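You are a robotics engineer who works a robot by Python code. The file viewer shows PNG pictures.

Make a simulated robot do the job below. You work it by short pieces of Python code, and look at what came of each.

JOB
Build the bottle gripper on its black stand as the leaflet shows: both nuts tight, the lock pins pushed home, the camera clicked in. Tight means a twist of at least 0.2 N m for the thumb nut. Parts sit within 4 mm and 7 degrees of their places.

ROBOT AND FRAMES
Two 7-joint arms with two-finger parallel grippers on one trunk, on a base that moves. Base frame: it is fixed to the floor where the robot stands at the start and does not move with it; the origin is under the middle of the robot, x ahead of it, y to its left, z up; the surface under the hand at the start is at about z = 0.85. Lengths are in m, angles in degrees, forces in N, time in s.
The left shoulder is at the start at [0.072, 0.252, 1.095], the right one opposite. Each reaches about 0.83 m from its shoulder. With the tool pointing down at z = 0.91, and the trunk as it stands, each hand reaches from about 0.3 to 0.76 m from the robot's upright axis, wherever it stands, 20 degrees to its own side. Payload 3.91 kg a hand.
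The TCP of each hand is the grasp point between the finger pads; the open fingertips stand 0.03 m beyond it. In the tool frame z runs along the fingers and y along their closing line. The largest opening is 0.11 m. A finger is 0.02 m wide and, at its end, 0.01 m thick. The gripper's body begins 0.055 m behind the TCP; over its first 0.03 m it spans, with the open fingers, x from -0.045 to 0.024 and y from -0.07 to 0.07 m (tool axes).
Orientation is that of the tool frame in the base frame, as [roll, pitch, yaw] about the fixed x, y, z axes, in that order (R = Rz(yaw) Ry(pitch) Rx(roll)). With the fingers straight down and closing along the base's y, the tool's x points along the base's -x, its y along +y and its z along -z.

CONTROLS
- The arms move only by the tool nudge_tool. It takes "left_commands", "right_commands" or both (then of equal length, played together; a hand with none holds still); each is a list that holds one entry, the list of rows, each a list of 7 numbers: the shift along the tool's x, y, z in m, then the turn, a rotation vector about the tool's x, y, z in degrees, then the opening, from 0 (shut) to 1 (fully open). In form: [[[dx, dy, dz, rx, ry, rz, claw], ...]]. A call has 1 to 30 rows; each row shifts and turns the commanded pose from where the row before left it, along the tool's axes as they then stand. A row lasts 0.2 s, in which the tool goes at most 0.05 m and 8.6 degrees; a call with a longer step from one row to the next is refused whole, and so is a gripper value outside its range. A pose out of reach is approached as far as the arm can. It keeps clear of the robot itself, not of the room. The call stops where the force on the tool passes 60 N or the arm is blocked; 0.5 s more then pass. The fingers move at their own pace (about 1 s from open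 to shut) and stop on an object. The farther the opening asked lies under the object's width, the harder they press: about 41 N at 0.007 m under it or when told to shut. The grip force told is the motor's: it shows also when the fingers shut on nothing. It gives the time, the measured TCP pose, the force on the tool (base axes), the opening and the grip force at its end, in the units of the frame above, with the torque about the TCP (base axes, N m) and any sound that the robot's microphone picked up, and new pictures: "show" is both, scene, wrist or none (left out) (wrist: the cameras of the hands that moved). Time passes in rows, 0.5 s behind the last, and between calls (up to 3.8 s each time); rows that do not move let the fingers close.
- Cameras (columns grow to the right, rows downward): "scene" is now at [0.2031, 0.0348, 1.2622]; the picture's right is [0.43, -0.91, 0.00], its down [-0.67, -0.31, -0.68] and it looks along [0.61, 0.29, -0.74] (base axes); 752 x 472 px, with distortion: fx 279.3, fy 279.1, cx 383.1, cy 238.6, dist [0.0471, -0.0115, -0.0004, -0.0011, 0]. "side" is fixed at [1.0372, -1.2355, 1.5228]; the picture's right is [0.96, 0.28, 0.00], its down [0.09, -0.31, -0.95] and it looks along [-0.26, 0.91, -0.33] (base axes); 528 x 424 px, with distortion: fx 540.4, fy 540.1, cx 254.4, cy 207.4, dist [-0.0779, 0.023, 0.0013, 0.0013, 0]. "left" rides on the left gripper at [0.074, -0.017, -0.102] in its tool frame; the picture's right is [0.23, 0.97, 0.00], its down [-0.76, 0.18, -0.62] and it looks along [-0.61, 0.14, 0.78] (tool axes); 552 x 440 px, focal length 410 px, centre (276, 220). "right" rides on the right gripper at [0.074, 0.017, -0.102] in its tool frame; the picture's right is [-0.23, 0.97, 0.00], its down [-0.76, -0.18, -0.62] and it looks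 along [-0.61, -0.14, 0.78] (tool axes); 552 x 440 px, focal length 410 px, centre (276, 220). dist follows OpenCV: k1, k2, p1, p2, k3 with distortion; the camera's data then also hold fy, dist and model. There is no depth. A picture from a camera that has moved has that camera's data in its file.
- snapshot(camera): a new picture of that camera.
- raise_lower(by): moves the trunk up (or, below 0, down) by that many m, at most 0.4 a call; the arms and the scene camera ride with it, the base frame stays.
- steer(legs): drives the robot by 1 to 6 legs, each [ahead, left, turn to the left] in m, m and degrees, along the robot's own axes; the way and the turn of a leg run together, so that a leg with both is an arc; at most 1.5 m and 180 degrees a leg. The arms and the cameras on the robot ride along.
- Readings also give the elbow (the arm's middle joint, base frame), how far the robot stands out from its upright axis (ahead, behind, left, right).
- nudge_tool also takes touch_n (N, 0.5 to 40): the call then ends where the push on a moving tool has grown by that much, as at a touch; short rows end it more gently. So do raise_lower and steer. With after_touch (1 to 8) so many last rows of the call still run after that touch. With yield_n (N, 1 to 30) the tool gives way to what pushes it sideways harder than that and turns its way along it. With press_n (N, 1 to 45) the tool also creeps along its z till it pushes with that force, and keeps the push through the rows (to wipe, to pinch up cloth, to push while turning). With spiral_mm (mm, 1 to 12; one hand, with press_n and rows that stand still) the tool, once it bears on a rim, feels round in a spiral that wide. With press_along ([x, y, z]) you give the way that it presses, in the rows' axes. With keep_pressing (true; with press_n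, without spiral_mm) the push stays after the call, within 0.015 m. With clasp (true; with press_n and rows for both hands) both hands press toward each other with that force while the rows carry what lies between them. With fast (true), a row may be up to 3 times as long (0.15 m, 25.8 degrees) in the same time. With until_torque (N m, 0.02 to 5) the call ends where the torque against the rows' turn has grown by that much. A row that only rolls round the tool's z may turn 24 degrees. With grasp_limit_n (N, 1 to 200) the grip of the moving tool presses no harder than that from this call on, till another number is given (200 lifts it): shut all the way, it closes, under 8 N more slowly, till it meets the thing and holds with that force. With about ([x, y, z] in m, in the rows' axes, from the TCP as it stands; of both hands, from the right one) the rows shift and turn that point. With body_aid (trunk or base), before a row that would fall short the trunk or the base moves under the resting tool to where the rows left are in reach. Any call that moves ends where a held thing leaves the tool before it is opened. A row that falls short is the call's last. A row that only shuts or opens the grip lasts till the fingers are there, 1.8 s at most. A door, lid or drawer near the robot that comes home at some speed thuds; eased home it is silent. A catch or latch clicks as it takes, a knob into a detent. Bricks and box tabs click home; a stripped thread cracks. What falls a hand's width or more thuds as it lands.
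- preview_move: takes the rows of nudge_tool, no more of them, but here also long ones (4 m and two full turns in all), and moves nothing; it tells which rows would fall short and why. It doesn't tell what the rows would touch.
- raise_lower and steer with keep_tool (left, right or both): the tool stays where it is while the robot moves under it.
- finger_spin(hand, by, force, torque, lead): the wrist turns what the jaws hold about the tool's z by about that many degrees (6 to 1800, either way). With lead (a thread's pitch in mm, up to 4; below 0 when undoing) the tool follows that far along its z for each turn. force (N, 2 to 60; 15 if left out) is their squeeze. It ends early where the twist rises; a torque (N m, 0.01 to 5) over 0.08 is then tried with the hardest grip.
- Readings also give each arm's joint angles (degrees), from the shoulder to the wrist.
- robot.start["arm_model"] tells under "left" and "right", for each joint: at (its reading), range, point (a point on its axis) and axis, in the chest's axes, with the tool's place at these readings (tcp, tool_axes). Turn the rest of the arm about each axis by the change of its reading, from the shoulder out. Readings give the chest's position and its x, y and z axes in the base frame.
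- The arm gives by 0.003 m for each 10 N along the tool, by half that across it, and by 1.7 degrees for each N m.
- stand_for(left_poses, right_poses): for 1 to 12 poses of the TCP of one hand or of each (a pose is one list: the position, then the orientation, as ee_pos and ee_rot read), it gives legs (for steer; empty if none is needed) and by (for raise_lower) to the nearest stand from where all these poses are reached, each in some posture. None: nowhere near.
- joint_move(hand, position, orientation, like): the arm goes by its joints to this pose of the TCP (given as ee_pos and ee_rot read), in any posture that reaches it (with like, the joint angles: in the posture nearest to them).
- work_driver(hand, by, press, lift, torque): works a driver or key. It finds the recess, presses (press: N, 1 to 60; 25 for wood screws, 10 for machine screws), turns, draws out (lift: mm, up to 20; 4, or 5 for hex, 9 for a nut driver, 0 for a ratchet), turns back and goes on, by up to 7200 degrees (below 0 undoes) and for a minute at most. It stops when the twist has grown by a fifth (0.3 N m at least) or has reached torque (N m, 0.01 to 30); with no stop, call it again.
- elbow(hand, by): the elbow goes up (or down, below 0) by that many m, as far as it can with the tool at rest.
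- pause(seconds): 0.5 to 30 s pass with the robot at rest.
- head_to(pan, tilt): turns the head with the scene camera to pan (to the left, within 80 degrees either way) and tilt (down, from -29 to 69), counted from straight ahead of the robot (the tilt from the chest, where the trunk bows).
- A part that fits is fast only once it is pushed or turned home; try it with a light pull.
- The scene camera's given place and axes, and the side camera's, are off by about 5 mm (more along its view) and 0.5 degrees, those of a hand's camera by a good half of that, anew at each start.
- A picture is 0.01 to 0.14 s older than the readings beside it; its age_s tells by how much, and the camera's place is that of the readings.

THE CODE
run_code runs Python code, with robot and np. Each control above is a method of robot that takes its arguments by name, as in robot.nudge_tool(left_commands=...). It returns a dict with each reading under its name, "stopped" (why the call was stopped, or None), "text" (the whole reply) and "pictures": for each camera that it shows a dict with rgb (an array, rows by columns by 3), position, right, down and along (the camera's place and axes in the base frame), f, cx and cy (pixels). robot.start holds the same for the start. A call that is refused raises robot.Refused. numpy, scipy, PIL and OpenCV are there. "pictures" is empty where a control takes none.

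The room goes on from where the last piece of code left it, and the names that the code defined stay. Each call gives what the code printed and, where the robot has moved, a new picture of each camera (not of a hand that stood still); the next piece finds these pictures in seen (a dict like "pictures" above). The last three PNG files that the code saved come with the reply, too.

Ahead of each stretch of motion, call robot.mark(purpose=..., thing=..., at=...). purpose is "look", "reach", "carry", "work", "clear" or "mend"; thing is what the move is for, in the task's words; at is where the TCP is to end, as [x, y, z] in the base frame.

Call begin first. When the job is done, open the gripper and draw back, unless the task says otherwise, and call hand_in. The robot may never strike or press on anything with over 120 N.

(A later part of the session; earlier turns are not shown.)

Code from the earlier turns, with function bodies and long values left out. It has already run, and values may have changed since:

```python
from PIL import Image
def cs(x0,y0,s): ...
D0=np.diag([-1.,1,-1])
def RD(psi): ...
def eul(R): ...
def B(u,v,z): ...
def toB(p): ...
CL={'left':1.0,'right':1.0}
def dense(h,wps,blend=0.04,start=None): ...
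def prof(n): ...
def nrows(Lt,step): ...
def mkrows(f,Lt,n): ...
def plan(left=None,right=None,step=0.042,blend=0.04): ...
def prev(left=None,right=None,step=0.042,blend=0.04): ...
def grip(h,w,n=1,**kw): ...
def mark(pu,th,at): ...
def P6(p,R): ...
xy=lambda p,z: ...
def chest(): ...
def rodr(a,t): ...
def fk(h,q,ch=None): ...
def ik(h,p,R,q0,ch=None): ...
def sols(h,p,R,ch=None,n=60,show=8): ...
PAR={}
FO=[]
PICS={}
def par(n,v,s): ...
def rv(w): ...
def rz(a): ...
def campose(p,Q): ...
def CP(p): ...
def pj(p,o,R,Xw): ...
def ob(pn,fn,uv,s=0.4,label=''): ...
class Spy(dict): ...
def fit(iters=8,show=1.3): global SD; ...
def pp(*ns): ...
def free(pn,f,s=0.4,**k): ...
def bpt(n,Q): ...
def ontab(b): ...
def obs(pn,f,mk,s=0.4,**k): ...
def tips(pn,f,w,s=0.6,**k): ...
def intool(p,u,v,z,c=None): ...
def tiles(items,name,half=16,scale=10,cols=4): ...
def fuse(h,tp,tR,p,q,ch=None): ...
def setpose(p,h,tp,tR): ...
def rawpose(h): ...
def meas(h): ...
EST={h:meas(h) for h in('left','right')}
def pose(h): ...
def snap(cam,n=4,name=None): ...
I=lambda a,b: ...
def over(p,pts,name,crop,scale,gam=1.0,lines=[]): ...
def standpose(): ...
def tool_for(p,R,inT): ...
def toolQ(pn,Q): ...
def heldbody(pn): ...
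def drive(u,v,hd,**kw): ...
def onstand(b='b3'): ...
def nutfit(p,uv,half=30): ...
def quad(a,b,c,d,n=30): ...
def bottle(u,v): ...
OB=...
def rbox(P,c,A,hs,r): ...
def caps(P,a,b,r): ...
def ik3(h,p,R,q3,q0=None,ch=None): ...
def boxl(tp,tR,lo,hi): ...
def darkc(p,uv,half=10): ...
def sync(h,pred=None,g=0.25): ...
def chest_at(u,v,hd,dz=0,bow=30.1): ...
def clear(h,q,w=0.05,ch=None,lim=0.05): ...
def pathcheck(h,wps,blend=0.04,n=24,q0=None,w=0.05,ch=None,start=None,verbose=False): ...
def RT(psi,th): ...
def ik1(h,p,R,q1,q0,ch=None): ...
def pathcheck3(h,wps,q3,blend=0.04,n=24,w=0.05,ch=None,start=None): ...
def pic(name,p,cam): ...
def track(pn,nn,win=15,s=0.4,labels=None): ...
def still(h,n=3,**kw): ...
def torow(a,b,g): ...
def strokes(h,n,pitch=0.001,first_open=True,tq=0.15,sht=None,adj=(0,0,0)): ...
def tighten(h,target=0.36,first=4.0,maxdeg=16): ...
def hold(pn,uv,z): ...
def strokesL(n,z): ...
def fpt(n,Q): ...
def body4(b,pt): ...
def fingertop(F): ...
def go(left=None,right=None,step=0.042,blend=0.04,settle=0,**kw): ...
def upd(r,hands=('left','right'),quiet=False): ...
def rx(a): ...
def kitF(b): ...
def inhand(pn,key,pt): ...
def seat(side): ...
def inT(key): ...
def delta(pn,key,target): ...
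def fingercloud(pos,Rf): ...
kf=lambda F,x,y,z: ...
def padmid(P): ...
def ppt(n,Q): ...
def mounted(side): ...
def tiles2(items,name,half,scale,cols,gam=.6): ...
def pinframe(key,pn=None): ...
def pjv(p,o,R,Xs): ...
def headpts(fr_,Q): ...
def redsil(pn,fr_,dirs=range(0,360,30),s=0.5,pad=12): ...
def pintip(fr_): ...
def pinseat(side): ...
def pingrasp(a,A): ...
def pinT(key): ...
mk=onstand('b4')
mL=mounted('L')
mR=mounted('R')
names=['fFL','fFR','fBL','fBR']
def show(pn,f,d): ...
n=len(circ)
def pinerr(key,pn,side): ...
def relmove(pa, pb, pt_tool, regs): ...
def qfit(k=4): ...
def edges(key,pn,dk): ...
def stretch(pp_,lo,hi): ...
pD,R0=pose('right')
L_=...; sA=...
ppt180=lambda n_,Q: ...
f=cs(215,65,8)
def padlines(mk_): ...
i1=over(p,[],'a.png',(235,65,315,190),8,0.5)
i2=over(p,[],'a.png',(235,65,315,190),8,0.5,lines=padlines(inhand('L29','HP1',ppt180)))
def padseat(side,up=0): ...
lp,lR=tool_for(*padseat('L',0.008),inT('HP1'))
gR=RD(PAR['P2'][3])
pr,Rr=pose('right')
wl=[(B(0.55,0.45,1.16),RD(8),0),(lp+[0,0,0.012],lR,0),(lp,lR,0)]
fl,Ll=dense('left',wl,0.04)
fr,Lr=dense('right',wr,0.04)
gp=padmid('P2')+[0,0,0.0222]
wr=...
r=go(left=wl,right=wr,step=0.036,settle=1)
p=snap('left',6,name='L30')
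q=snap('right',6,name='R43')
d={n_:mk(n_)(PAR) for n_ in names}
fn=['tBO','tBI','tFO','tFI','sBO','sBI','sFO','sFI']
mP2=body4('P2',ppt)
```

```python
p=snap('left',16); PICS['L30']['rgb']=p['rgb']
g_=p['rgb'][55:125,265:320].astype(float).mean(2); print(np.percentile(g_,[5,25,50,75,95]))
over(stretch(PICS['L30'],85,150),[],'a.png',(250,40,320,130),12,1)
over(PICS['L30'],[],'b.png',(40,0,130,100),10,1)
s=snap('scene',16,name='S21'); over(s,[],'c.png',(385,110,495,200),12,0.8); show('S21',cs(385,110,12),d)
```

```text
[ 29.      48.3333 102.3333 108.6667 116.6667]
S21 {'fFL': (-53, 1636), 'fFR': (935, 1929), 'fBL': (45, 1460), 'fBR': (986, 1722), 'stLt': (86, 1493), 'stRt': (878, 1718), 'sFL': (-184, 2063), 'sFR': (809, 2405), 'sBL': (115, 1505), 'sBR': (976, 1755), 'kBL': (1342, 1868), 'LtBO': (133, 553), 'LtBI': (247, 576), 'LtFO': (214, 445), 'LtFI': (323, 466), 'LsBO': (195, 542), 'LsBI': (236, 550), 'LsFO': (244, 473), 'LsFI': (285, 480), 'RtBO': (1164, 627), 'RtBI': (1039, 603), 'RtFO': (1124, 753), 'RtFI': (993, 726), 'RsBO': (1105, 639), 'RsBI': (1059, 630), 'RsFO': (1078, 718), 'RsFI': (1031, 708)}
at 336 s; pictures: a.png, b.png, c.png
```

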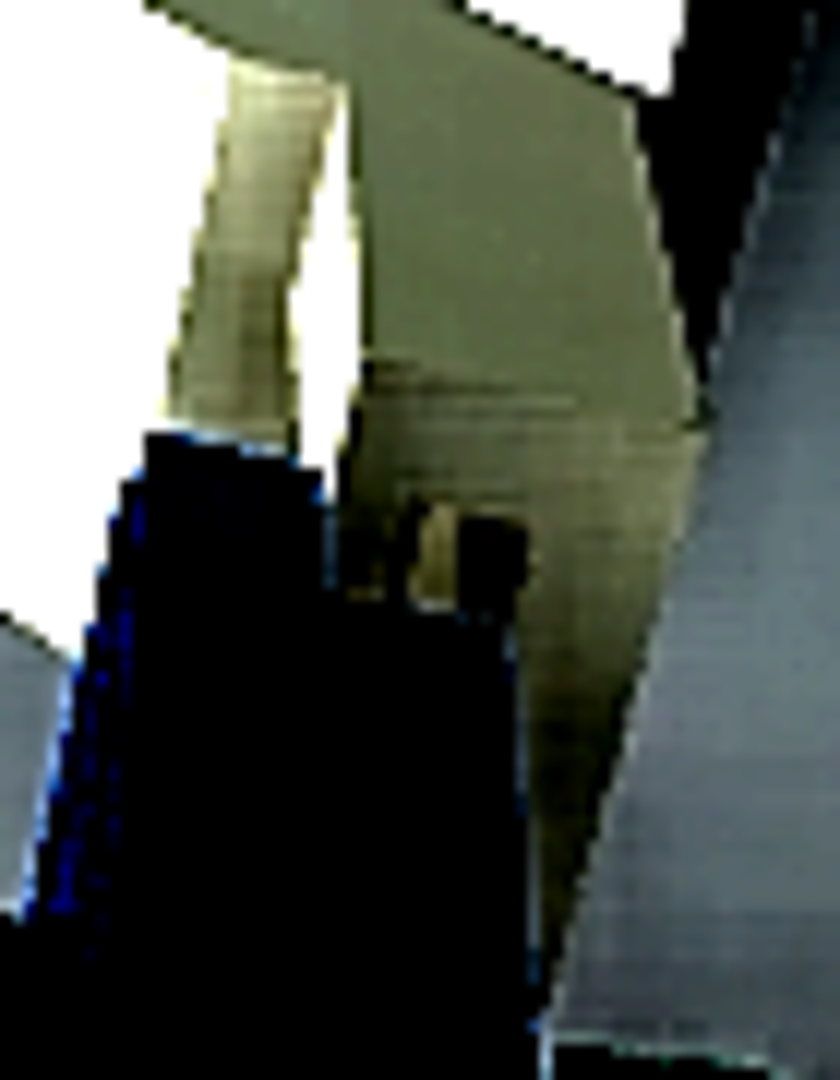

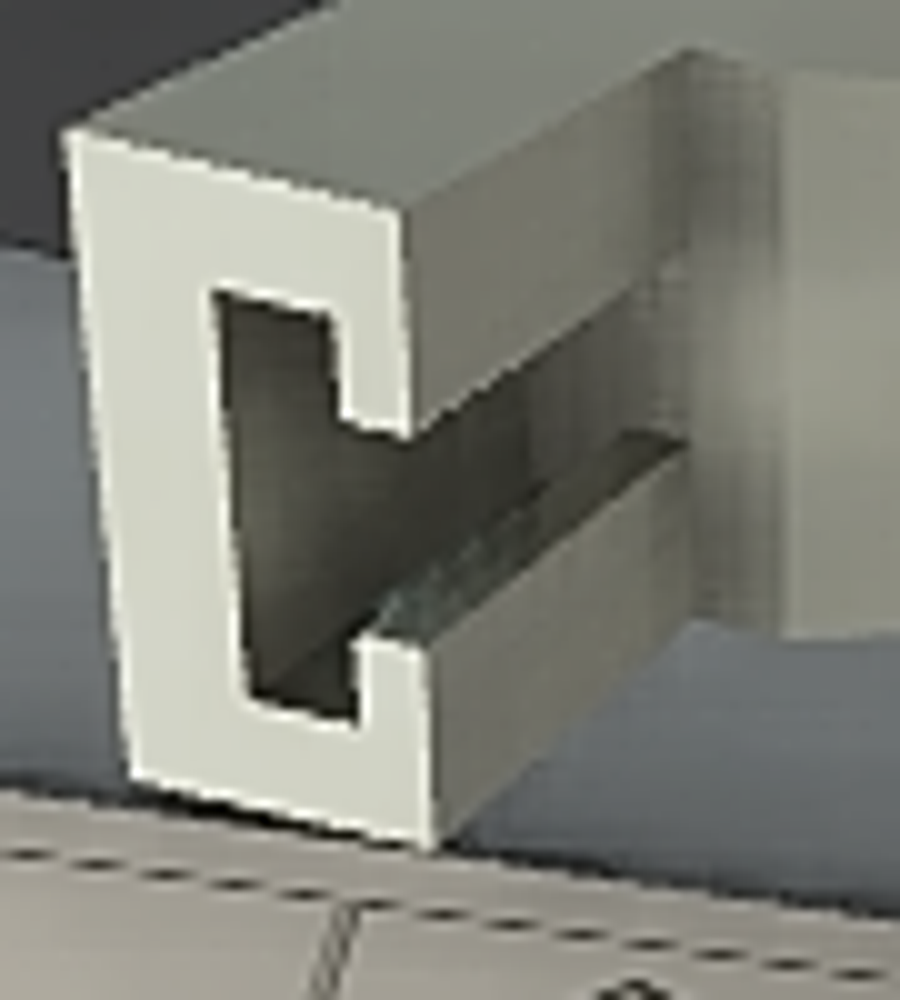

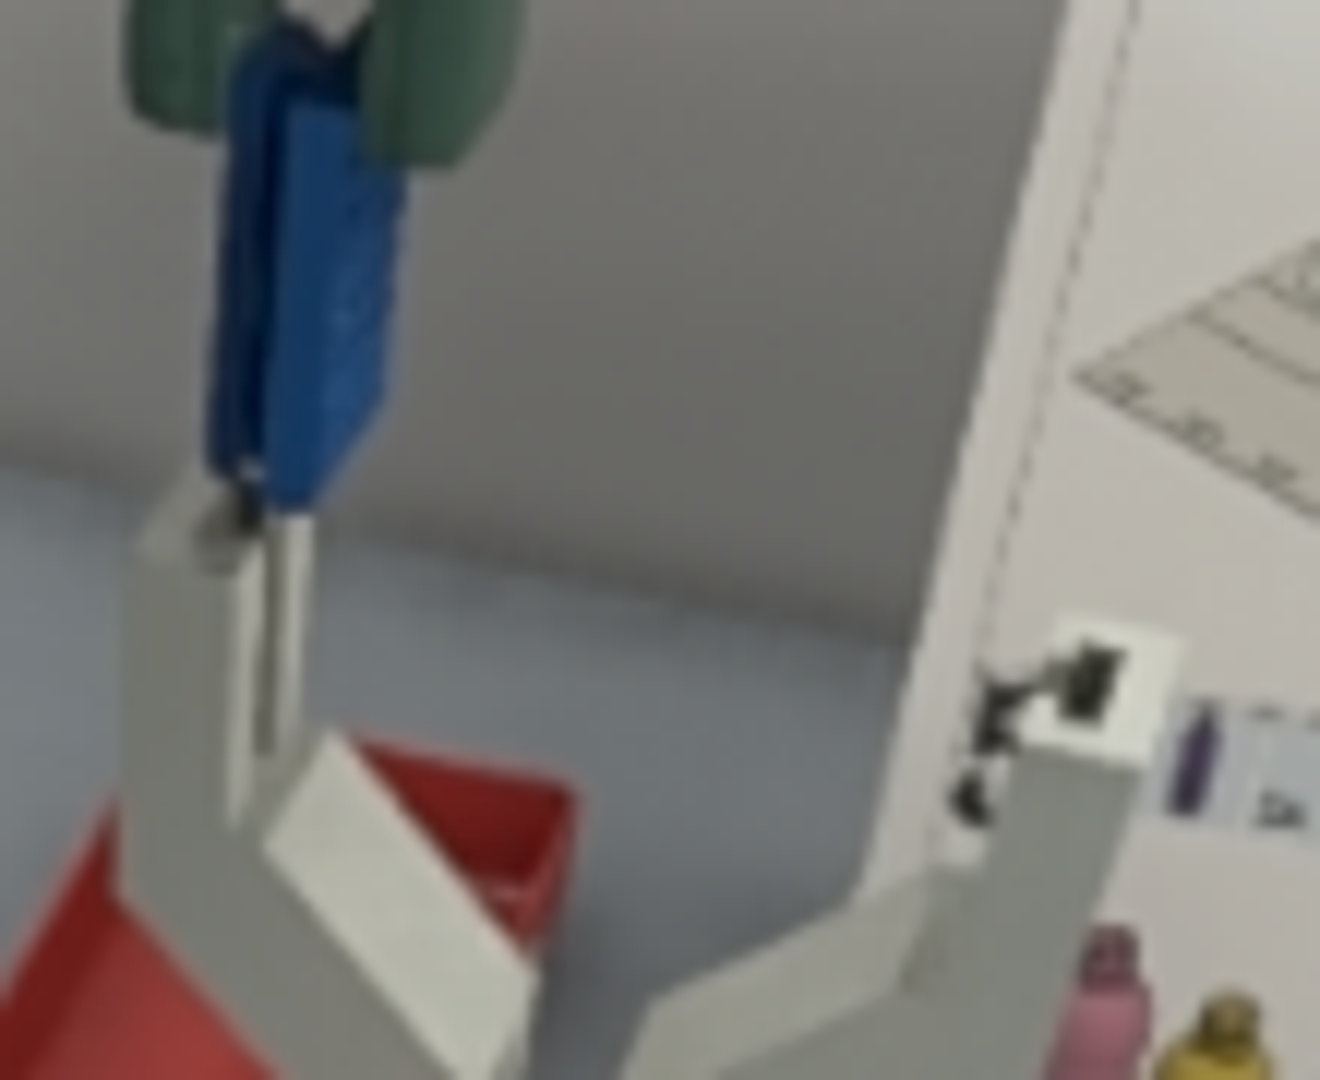

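```python
def mounted2(side,key):
    s=1 if side=='L' else -1
    def fr_(Q):
        b=Q['b4']; m=Q[key]; return b[:3]+rz(b[3])@(np.array([0,s*Q['BM'][5],Q['BM'][12]])+m[:3]),rz(b[3])@rv(m[3:])@rz(180 if s>0 else 0)
    def mk_(n_):
        def f_(Q): a,A=fr_(Q); return a+A@fpt(n_,Q)
        return f_
    mk_.frame=fr_; par(key,np.zeros(6),np.array([.0003,.0003,.0002,.015,.012,.015])); return mk_
mL2=mounted2('L','ML2'); mR2=mounted2('R','MR2')
obs('L30',cs(250,40,12),mL2,0.5,tBO=(708,432),tBI=(363,350),sBO=(531,520),sBI=(410,492))
obs('L30',cs(40,0,10),mR2,0.4,tFO=(63,128),tFI=(401,210),tBO=(130,778),tBI=(435,850),sFO=(213,291),sFI=(334,318),sBO=(247,695),sBI=(359,722))
free('L30',cs(60,0,6),0.4,stLt=(1417,133)); obs('L30',cs(60,0,6),mk,0.5,fBL=(1473,287))
f=cs(385,110,12); obs('S21',f,mR2,0.35,tBO=(1188,633),tBI=(1062,610),tFO=(1147,767),tFI=(1018,738)); obs('S21',f,mL2,0.4,tBO=(130,552))
obs('S21',f,inhand('L30','HP1',ppt180),0.4,pBIb=(310,517),pFIb=(385,403),rBOb=(208,472))
track('S20','S21',labels=['stLt','stRt'],win=7)
obs('R43',cs(220,60,8),mP2,0.6,rBO=(335,788),rBI=(404,772),pBO=(494,826),pBI=(602,800),rFO=(244,515),pFO=(372,404))
free('R43',I,0.6,kBR=(266.5,264.5),kBL=(499,222.5))
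qfit(6); pp('ML2','MR2','HP1','P2')
def padseat(mm,up=0,tilt=1.0):
    a,A=mm.frame(PAR); FM=PAR['FM']; Af=A if A[0,0]>0 else A@rz(180)
    return a+A@[0,(FM[8]+FM[9])/2,FM[7]+PAR['PH'][0]+up],Af
def paderr(pn,key,mm,pt=ppt180):
    h=inhand(pn,key,pt); c=np.mean([h(k)(PAR) for k in('rBIb','rBOb','rFIb','rFOb')],0); s=np.mean([mm(k)(PAR) for k in('sBI','sBO','sFI','sFO')],0)
    print('rail bottom - slot (u,v,z) mm',(toB(c-s)*1000).round(2)); return s-c,c
e,c=paderr('L30','HP1',mL2); dl,dRl=delta('L30','HP1',padseat(mL2,0.002))
```

```text
rms 0.74  ]

  ML2 [ 0.      0.0001  0.     -0.0124  0.0026 -0.0044] +- [0.0003 0.0003 0.0002 0.0048 0.0052 0.0114]
  MR2 [ 0.0001 -0.0002  0.0001  0.0251  0.0046 -0.0014] +- [0.0003 0.0003 0.0002 0.0046 0.0044 0.0048]
  HP1 [ 0.0001  0.0047  0.023  -0.0013 -0.0014 -0.0013] +- [0.0003 0.0001 0.0005 0.0026 0.0041 0.0034]
  P2 [ 0.5061  0.1681  0.8991 10.9147] +- [0.0002 0.0002 0.0005 0.3284]
rail bottom - slot (u,v,z) mm [ 0.85 -0.69  7.96]
delta mm [-1.   1.4 -5.9] rot [-0.75 -0.06 -0.13]
at 336 s; pictures: none, as the robot has not moved
```

```python
pl_,Rl=pose('left'); pr,Rr=pose('right'); tp,tR=toolQ('R43',PAR); gp=padmid('P2')+[0,0,0.0225]
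mark('reach','blue pad (right finger)',gp)
r=go(left=[(pl_+dl,dRl@Rl,0)],right=[(pr+gp-tp,RD(PAR['P2'][3]),0.028)],step=0.008,touch_n=5)
r=grip('right',0.0,grasp_limit_n=30)
p=snap('left',12,name='L31'); q=snap('right',6,name='R44')
track('L30','L31'); qfit(); e,c=paderr('L31','HP1',mL2)
i1=over(stretch(p,40,150),[],'a.png',(255,50,320,120),12,1); i2=over(stretch(p,40,150),[mL2(k)(PAR) for k in fn],'a.png',(255,50,320,120),12,1); Image.fromarray(np.hstack([i1,i2])).save('a.png')
over(q,[],'b.png',(230,70,320,200),8,0.5)
```

```text
t 337.9 stopped: None
  left [0.4962, 0.4582, 1.1414] F [0.2, -0.6, 0.1] M [-0.01, 0.03, -0.04] w 0.0125 24.6 q [154, 25, -100, 78, 119, -100, 54]
  right [0.5053, 0.1725, 0.921] F [-0.6, 0.8, 1.2] M [0.0, 0.01, 0.01] w 0.0279 0.1 q [128, 36, -96, 107, -84, 86, -109]
     est left [0.4952 0.4571 1.1421] B [0.5752 0.3512 1.1421] [-0.79  0.21 11.48] ('meas-pred mm', array([ 0.7,  0.9, -0.8]))
     est right [0.5055 0.1727 0.9221] B [0.5296 0.0703 0.9221] [ 0.06  0.   10.88] ('meas-pred mm', array([ 0.4, -0. , -1.1]))
t 338.6 stopped: None
   right_mean force : [0.01, -0.17, -0.11]
  right [0.5052, 0.1724, 0.921] F [-0.9, 0.7, 0.3] M [-0.03, 0.0, -0.01] w 0.0125 19.8 q [128, 36, -96, 107, -84, 86, -109]
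rms 0.93  ), ('L31', 'sBI', [-1.5, 8.7])]

rail bottom - slot (u,v,z) mm [0.94 0.86 1.89]
at 339 s; pictures: scene, right, left, side, a.png, b.png
```

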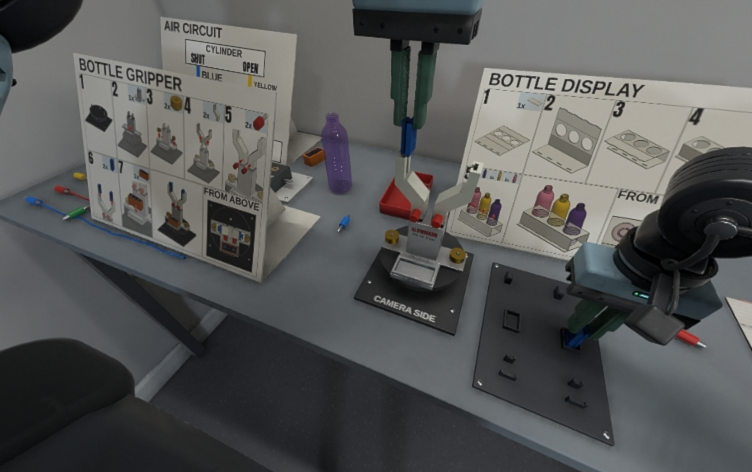

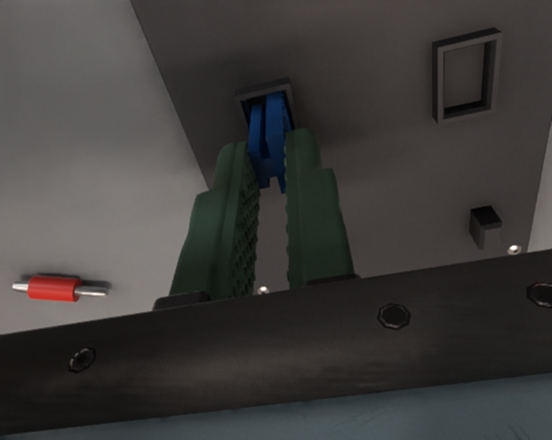

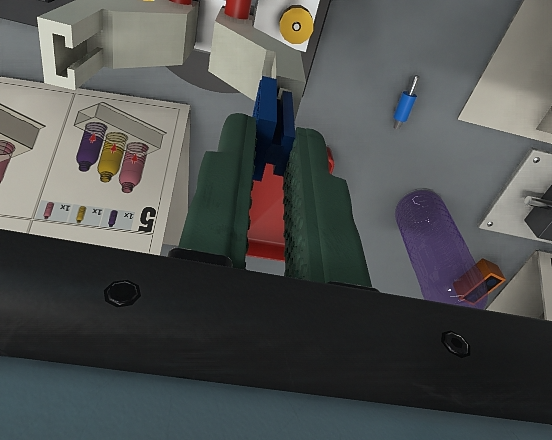

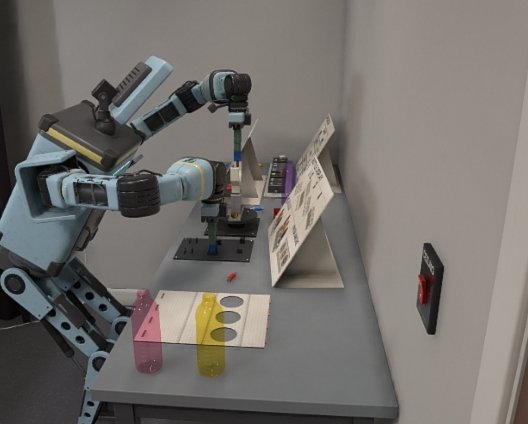

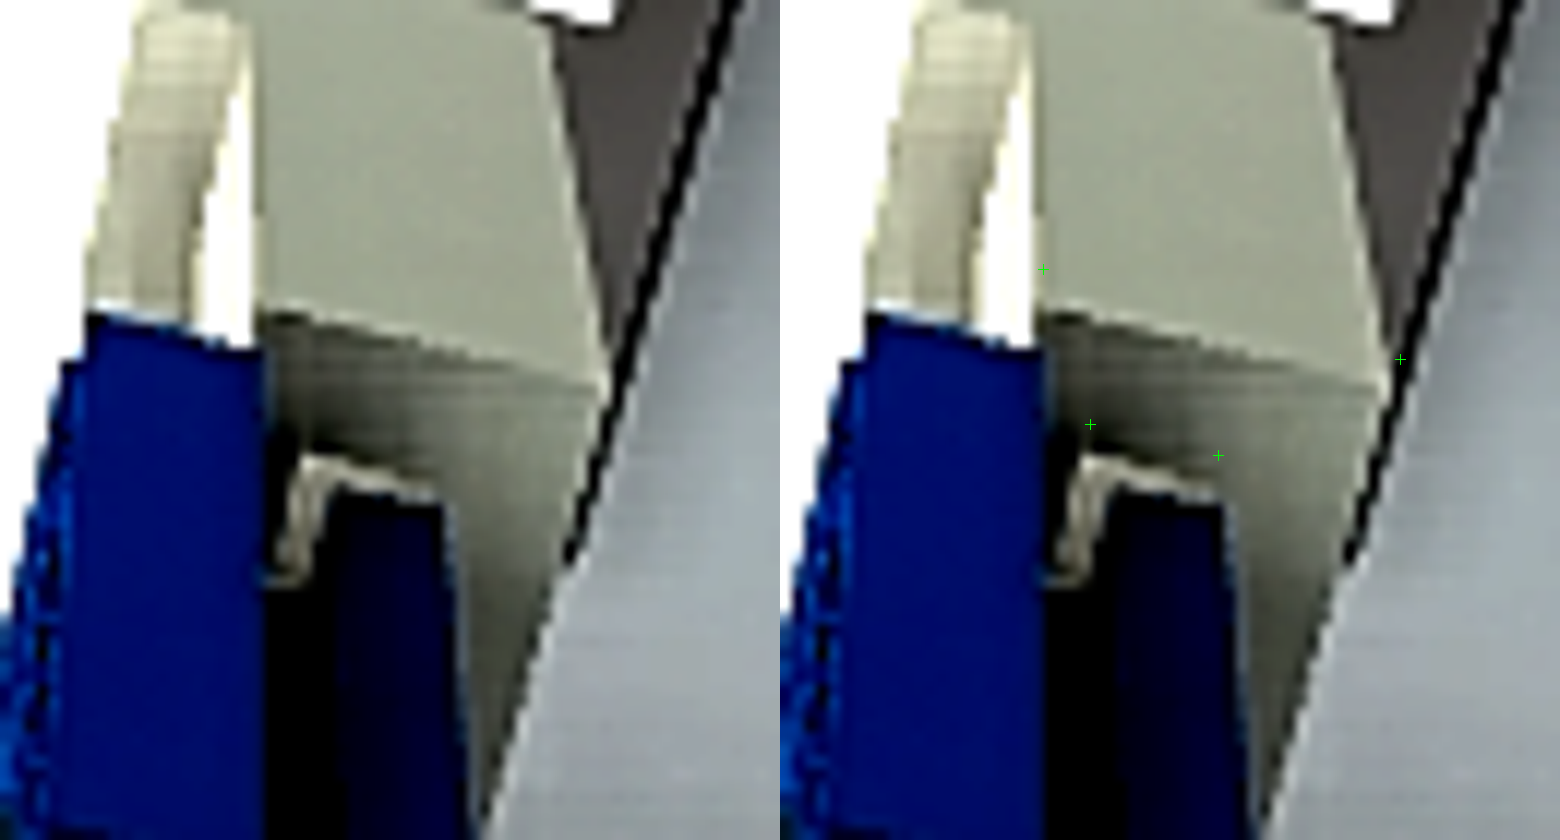

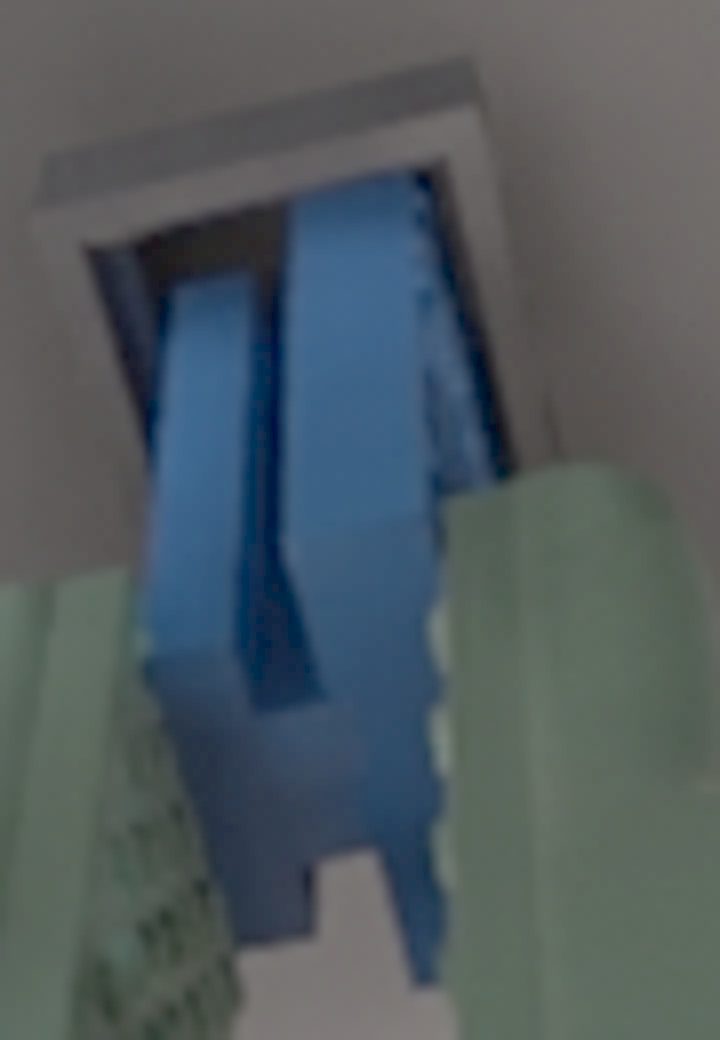

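```python
FO[:]=[o for o in FO if not(o[0]=='L31' and o[2][0]>250 and o[2][1]>55)]
obs('L31',cs(255,50,12),mL2,0.35,tBO=(610,388),sBI=(303,452),sBO=(432,483)); qfit(); e,c=paderr('L31','HP1',mL2)
if abs(e[:2]).max()<0.0015:
    pl_,Rl=pose('left'); m0=meas('left')[0]; ax_=mL2.frame(PAR)[1][:,2]; c1=pl_+e+ax_*0.001; c2=c1-ax_*0.0335
    mark('work','blue pad (left finger)',c2)
    r=go(left=[(c1,Rl,0),(c2,Rl,0)],step=0.003,blend=0.0003,touch_n=6)
    print((toB(meas('left')[0]-m0)*1000).round(1))
    p=snap('left',6,name='L32'); over(p,[],'a.png',(220,40,340,200),6,0.6)
```

```text
rms 0.73  )]

rail bottom - slot (u,v,z) mm [-0.04  0.82  1.88]
t 342.2 stopped: stopped in row 14 (left hand): the force on the tool changed by as much as was asked; the commanded pose now lies on the row's line, as far along as the tool got
  left [0.4943, 0.456, 1.1099] F [0.3, -0.8, -0.2] M [0.01, 0.01, 0.01] w 0.0125 25.0 q [152, 26, -101, 83, 118, -96, 56]
     est left [0.4949 0.4554 1.1096] B [0.5745 0.3496 1.1096] [-0.72 -0.   11.59] 
[ -1.4  -2.1 -32. ]
at 342 s; pictures: scene, left, side, a.png
```

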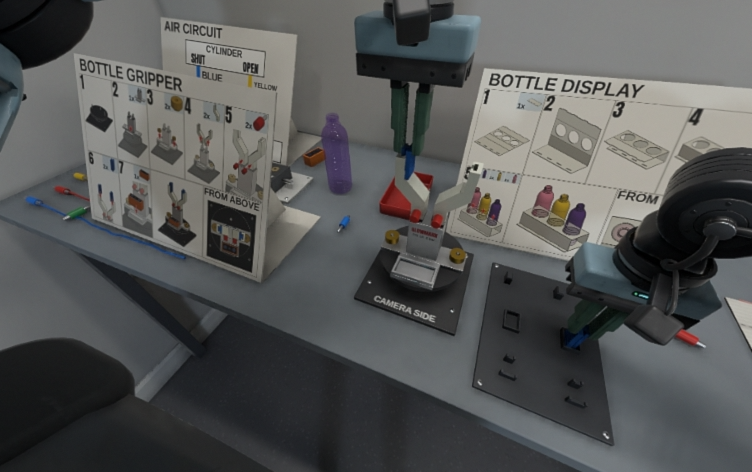

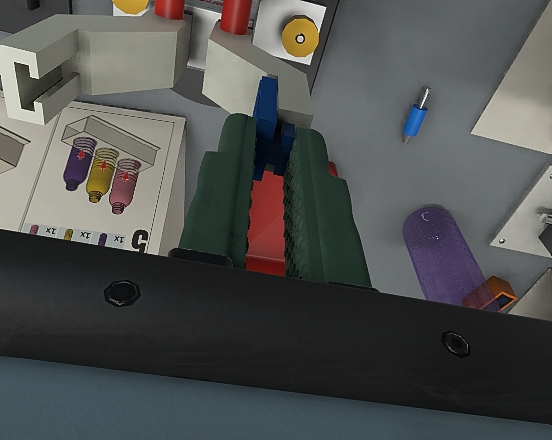

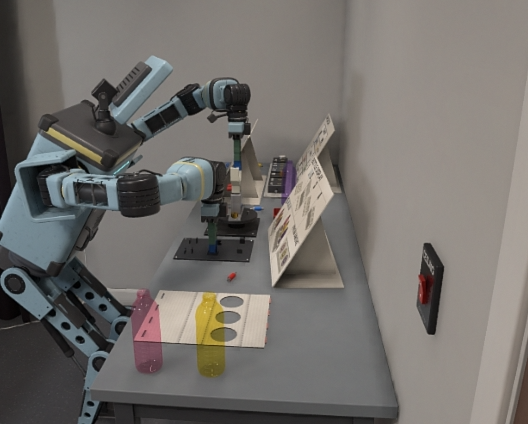

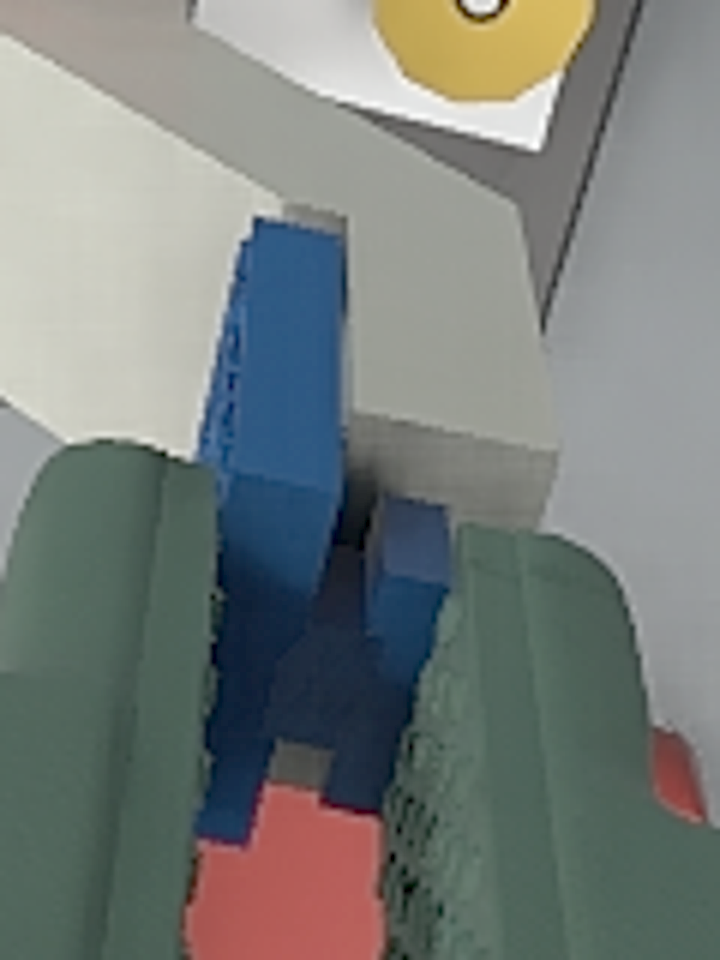

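```python
f=cs(220,40,6); obs('L32',f,mL2,0.4,tBO=(558,452),tBI=(349,410)); track('L31','L32',labels=['stLt','fBL']); qfit(); paderr('L32','HP1',mL2)
pl_,Rl=pose('left'); m1=meas('left')[0]
r=go(left=[(pl_-ax_*0.0035,Rl,0)],step=0.002,settle=2); EST['left']=(pl_-ax_*0.0035,Rl)
print((toB(meas('left')[0]-m1)*1000).round(1))
p=snap('left',6,name='L33'); track('L32','L33'); qfit(); paderr('L33','HP1',mL2)
tiles2([(PICS['L32'],280,120),(p,280,120)],'a.png',60,6,2)
```

```text
rms 0.73  ]

rail bottom - slot (u,v,z) mm [ -0.41  -0.51 -30.08]
t 343.0 stopped: None
   left_mean force : [0.09, 0.56, 6.41]
  left [0.4943, 0.4565, 1.1097] F [-0.9, 0.9, 5.9] M [0.04, -0.06, 0.02] w 0.0125 24.4 q [152, 26, -101, 83, 118, -96, 56]
     est left [0.4949 0.4555 1.1065] B [0.5745 0.3497 1.1065] [-0.74  0.01 11.6 ] ('meas-pred mm', array([-0. ,  0.9,  4. ]))
[0.2 0.9 0.5]
rms 0.73  ]

rail bottom - slot (u,v,z) mm [ -0.45  -0.71 -29.77]
at 343 s; pictures: scene, side, a.png
```

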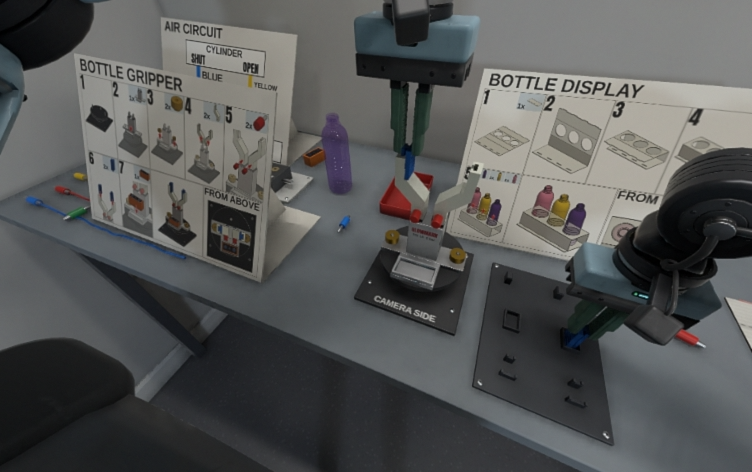

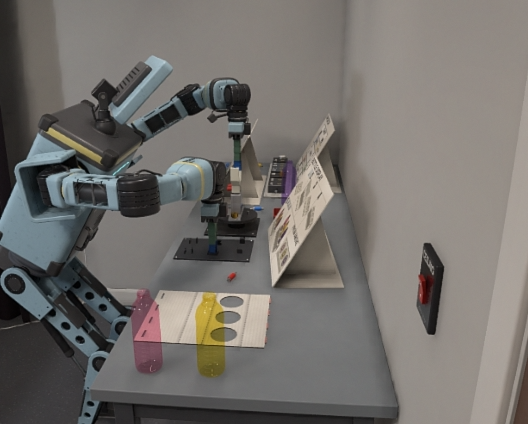

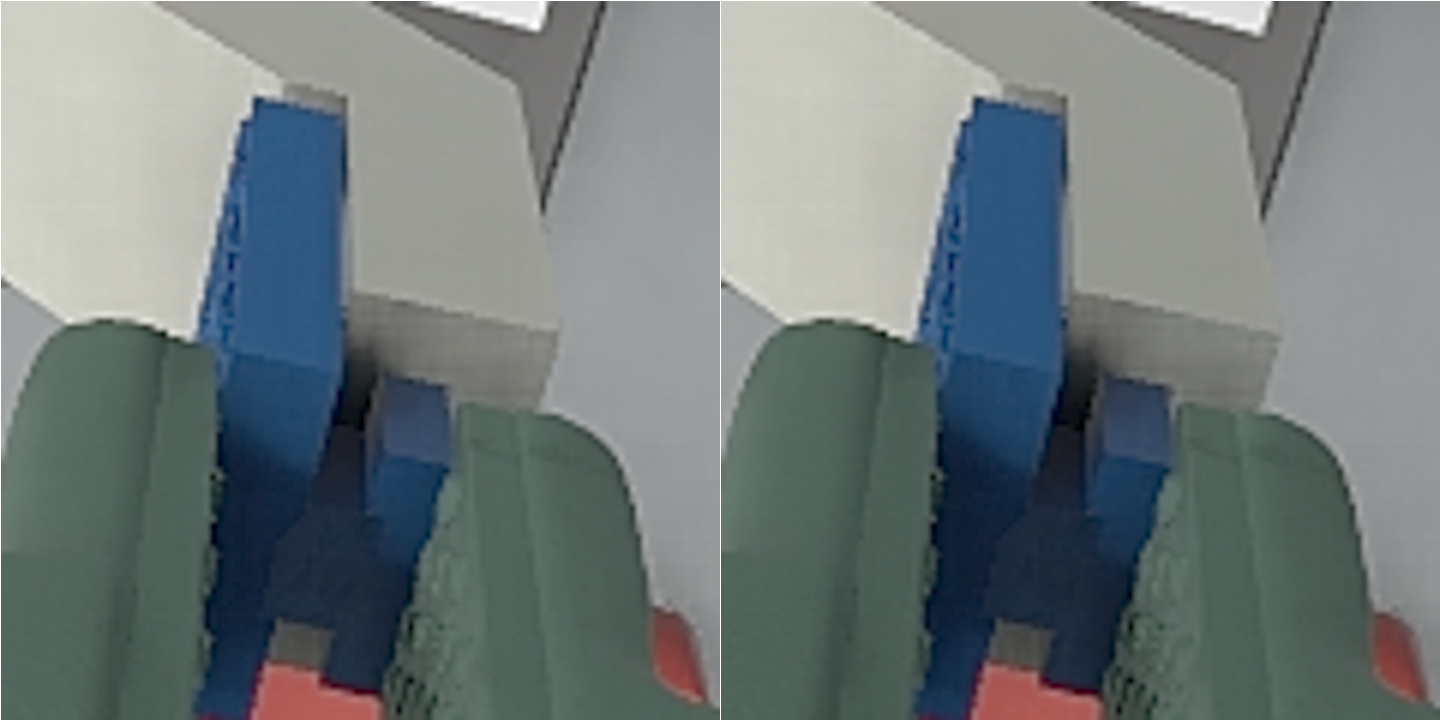

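```python
for k,v in OB.items():
    v=np.array(v); b_=np.array([toB(x) for x in v[:,:3]]); print(k,v.shape,b_.min(0),b_.max(0))
print(robot.start['arm_model']['left'])
```

```text
grip_leaf (900, 3) [0.4446 0.546  0.8535] [0.6   0.98  1.117]
disp_leaf (900, 3) [ 0.6835 -0.1307  0.8535] [0.87   0.3005 1.116 ]
air_leaf (900, 3) [0.76   0.739  0.8535] [0.92  1.16  1.117]
purple (240, 3) [0.7176 0.5312 0.86  ] [0.773  0.5868 1.032 ]
yellow (240, 3) [ 0.5826 -0.5268  0.86  ] [ 0.638  -0.4712  1.032 ]
pink (240, 3) [ 0.4526 -0.5318  0.86  ] [ 0.508  -0.4762  1.032 ]
wall (8100, 3) [ 0.974  -0.5     0.8535] [0.974 0.9   1.4  ]
asm (240, 3) [0.558  0.2835 0.91  ] [0.59   0.3355 1.007 ]
fingL (81, 3) [0.5617 0.3161 0.9847] [0.588  0.3611 1.0759]
fingR (81, 3) [0.5621 0.2583 0.9847] [0.5885 0.3033 1.0759]
{'at': [16.96, 134.9, 45.7, 118.28, 139.84, -88.23, 51.34], 'range': [[-66.0, 170.0], [-23.0, 147.0], [-147.0, 147.0], [2.0, 144.0], [-164.0, 164.0], [-115.0, 115.0], [-172.0, 172.0]], 'point': [[0.02, 0.182, 0.0], [0.02, 0.252, 0.0], [-0.0006, 0.3227, 0.0674], [-0.0329, 0.4726, 0.2454], [0.0236, 0.4074, 0.3012], [0.1397, 0.2444, 0.361], [0.1673, 0.2444, 0.3134]], 'axis': [[0.0, -1.0, 0.0], [0.9565, 0.0, 0.2917], [0.2059, -0.7083, -0.6752], [0.8288, 0.493, -0.2644], [-0.5557, 0.7804, -0.2866], [-0.6754, -0.6248, -0.3917], [-0.5017, 0.0, 0.8651]], 'slides': [False, False, False, False, False, False, False], 'tcp': [0.235, 0.2444, 0.1967], 'tool_axes': [[-0.8651, 0.0, -0.5017], [0.0, 1.0, 0.0], [0.5017, 0.0, -0.8651]]}
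at 343 s; pictures: none, as the robot has not moved
```

```python
OC=B(0.832,0.687,0.865)
its=[]
for pn,p_ in PICS.items():
    try:
        o,R=campose(p_,PAR); uv=pj(p_,o,R,OC)
        if (R.T@(OC-o))[2]>0 and 10<uv[0]<p_['rgb'].shape[1]-10 and 10<uv[1]<(300 if p_['cam'] in('left','right') else 460): print(pn,uv.round(),round(np.linalg.norm(OC-o),3),toB(o).round(2)); its.append((pn,uv))
    except Exception as ex: pass
over(PICS['L11'],[],'a.png',(430,180,552,290),9,0.7)
```

```text
SC [197. 131.] 1.004 [0.21 0.   1.26]
PL [410. 225.] 0.997 [0.19 0.06 1.29]
SC2 [178. 150.] 1.006 [ 0.21 -0.    1.26]
S0 [310. 193.] 2.207 [ 0.78 -1.42  1.53]
S2 [310. 193.] 2.207 [ 0.78 -1.42  1.53]
S3 [310. 193.] 2.207 [ 0.78 -1.42  1.53]
SC3 [179. 150.] 1.006 [ 0.21 -0.    1.26]
SC4 [178. 149.] 1.005 [ 0.21 -0.    1.26]
S4 [310. 193.] 2.207 [ 0.78 -1.42  1.53]
SC5 [178. 149.] 1.006 [ 0.21 -0.    1.26]
S5 [310. 193.] 2.207 [ 0.78 -1.42  1.53]
SC6 [241. 168.] 0.84 [0.41 0.08 1.26]
S6 [310. 193.] 2.207 [ 0.78 -1.42  1.53]
L10 [439. 235.] 0.478 [0.61 0.43 1.2 ]
S7 [310. 193.] 2.207 [ 0.78 -1.42  1.53]
SC7 [241. 168.] 0.839 [0.41 0.08 1.26]
L11 [497. 234.] 0.32 [0.78 0.46 1.08]
L12 [531. 289.] 0.286 [0.78 0.46 1.03]
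SC8 [305. 168.] 0.787 [0.3  0.26 1.26]
SC10 [305. 167.] 0.786 [0.3  0.26 1.26]
S10 [310. 193.] 2.207 [ 0.78 -1.42  1.53]
SC11 [305. 167.] 0.787 [0.3  0.26 1.26]
L27 [413. 253.] 0.563 [0.48 0.49 1.25]
SC12 [305. 167.] 0.786 [0.3  0.26 1.26]
SC13 [305. 167.] 0.786 [0.3  0.26 1.26]
L28 [404. 280.] 0.597 [0.43 0.48 1.25]
S20 [315. 158.] 0.822 [0.25 0.26 1.26]
L29 [404. 280.] 0.597 [0.43 0.48 1.25]
L30 [474. 274.] 0.616 [0.51 0.33 1.25]
S21 [315. 158.] 0.821 [0.25 0.26 1.26]
L31 [477. 282.] 0.611 [0.51 0.34 1.25]
L32 [487. 299.] 0.593 [0.5  0.34 1.21]
at 343 s; pictures: a.png
```

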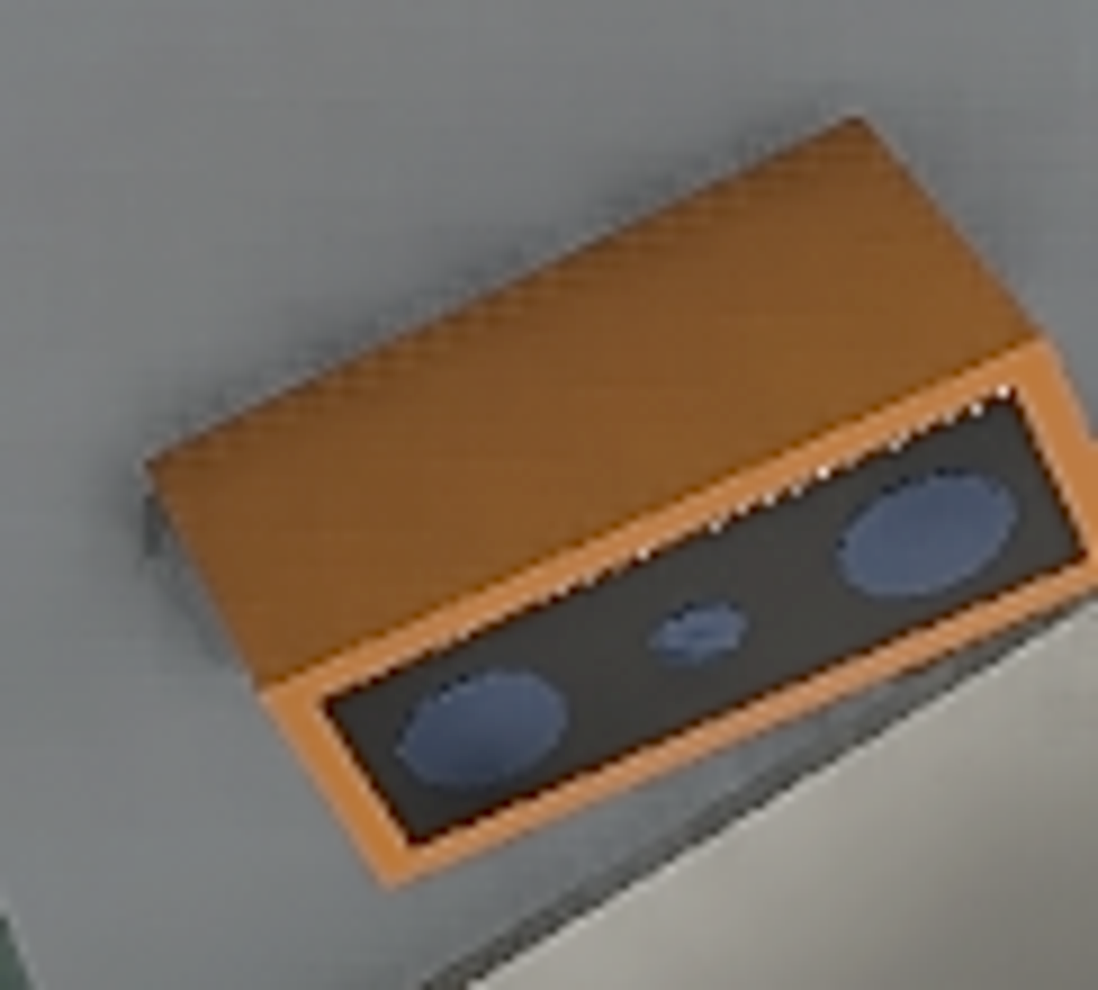

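```python
tiles2([(PICS['L10'],439,235),(PICS['L27'],413,253),(PICS['L30'],474,274),(PICS['L31'],477,282)],'a.png',42,9,2,0.7)
over(PICS['R19'],[],'b.png',(145,0,325,115),8,0.9)
for pn,p_ in PICS.items():
    try:
        T_=B(0.528,0.31,0.915); o,R=campose(p_,PAR); uv=pj(p_,o,R,T_)
        if p_['cam'] in('left','right') and (R.T@(T_-o))[2]>0 and 40<uv[0]<510 and 20<uv[1]<280: print(pn,uv.round(),round(np.linalg.norm(T_-o),3),toB(o).round(2))
    except Exception as ex: pass
```

```text
L0 [413. 165.] 0.425 [0.33 0.17 1.26]
L1 [495. 101.] 0.388 [0.44 0.11 1.23]
L16 [458.  36.] 0.17 [0.6  0.3  1.07]
L17 [476.  51.] 0.158 [0.6  0.3  1.05]
L21 [316. 100.] 0.338 [0.64 0.37 1.23]
L22 [316. 108.] 0.323 [0.65 0.37 1.21]
L23 [318. 123.] 0.301 [0.65 0.37 1.19]
R19 [239.  57.] 0.218 [0.42 0.34 1.1 ]
L28 [45. 38.] 0.393 [0.43 0.48 1.25]
R20 [230.  48.] 0.216 [0.42 0.34 1.1 ]
R27 [236.  57.] 0.219 [0.42 0.34 1.1 ]
R30 [234.  57.] 0.218 [0.42 0.34 1.1 ]
R33 [239.  66.] 0.221 [0.41 0.34 1.1 ]
R36 [298.  36.] 0.215 [0.42 0.31 1.1 ]
R37 [295.  31.] 0.215 [0.42 0.31 1.1 ]
R42 [298.  39.] 0.226 [0.41 0.31 1.11]
L29 [45. 38.] 0.394 [0.43 0.48 1.25]
at 343 s; pictures: a.png, b.png
```

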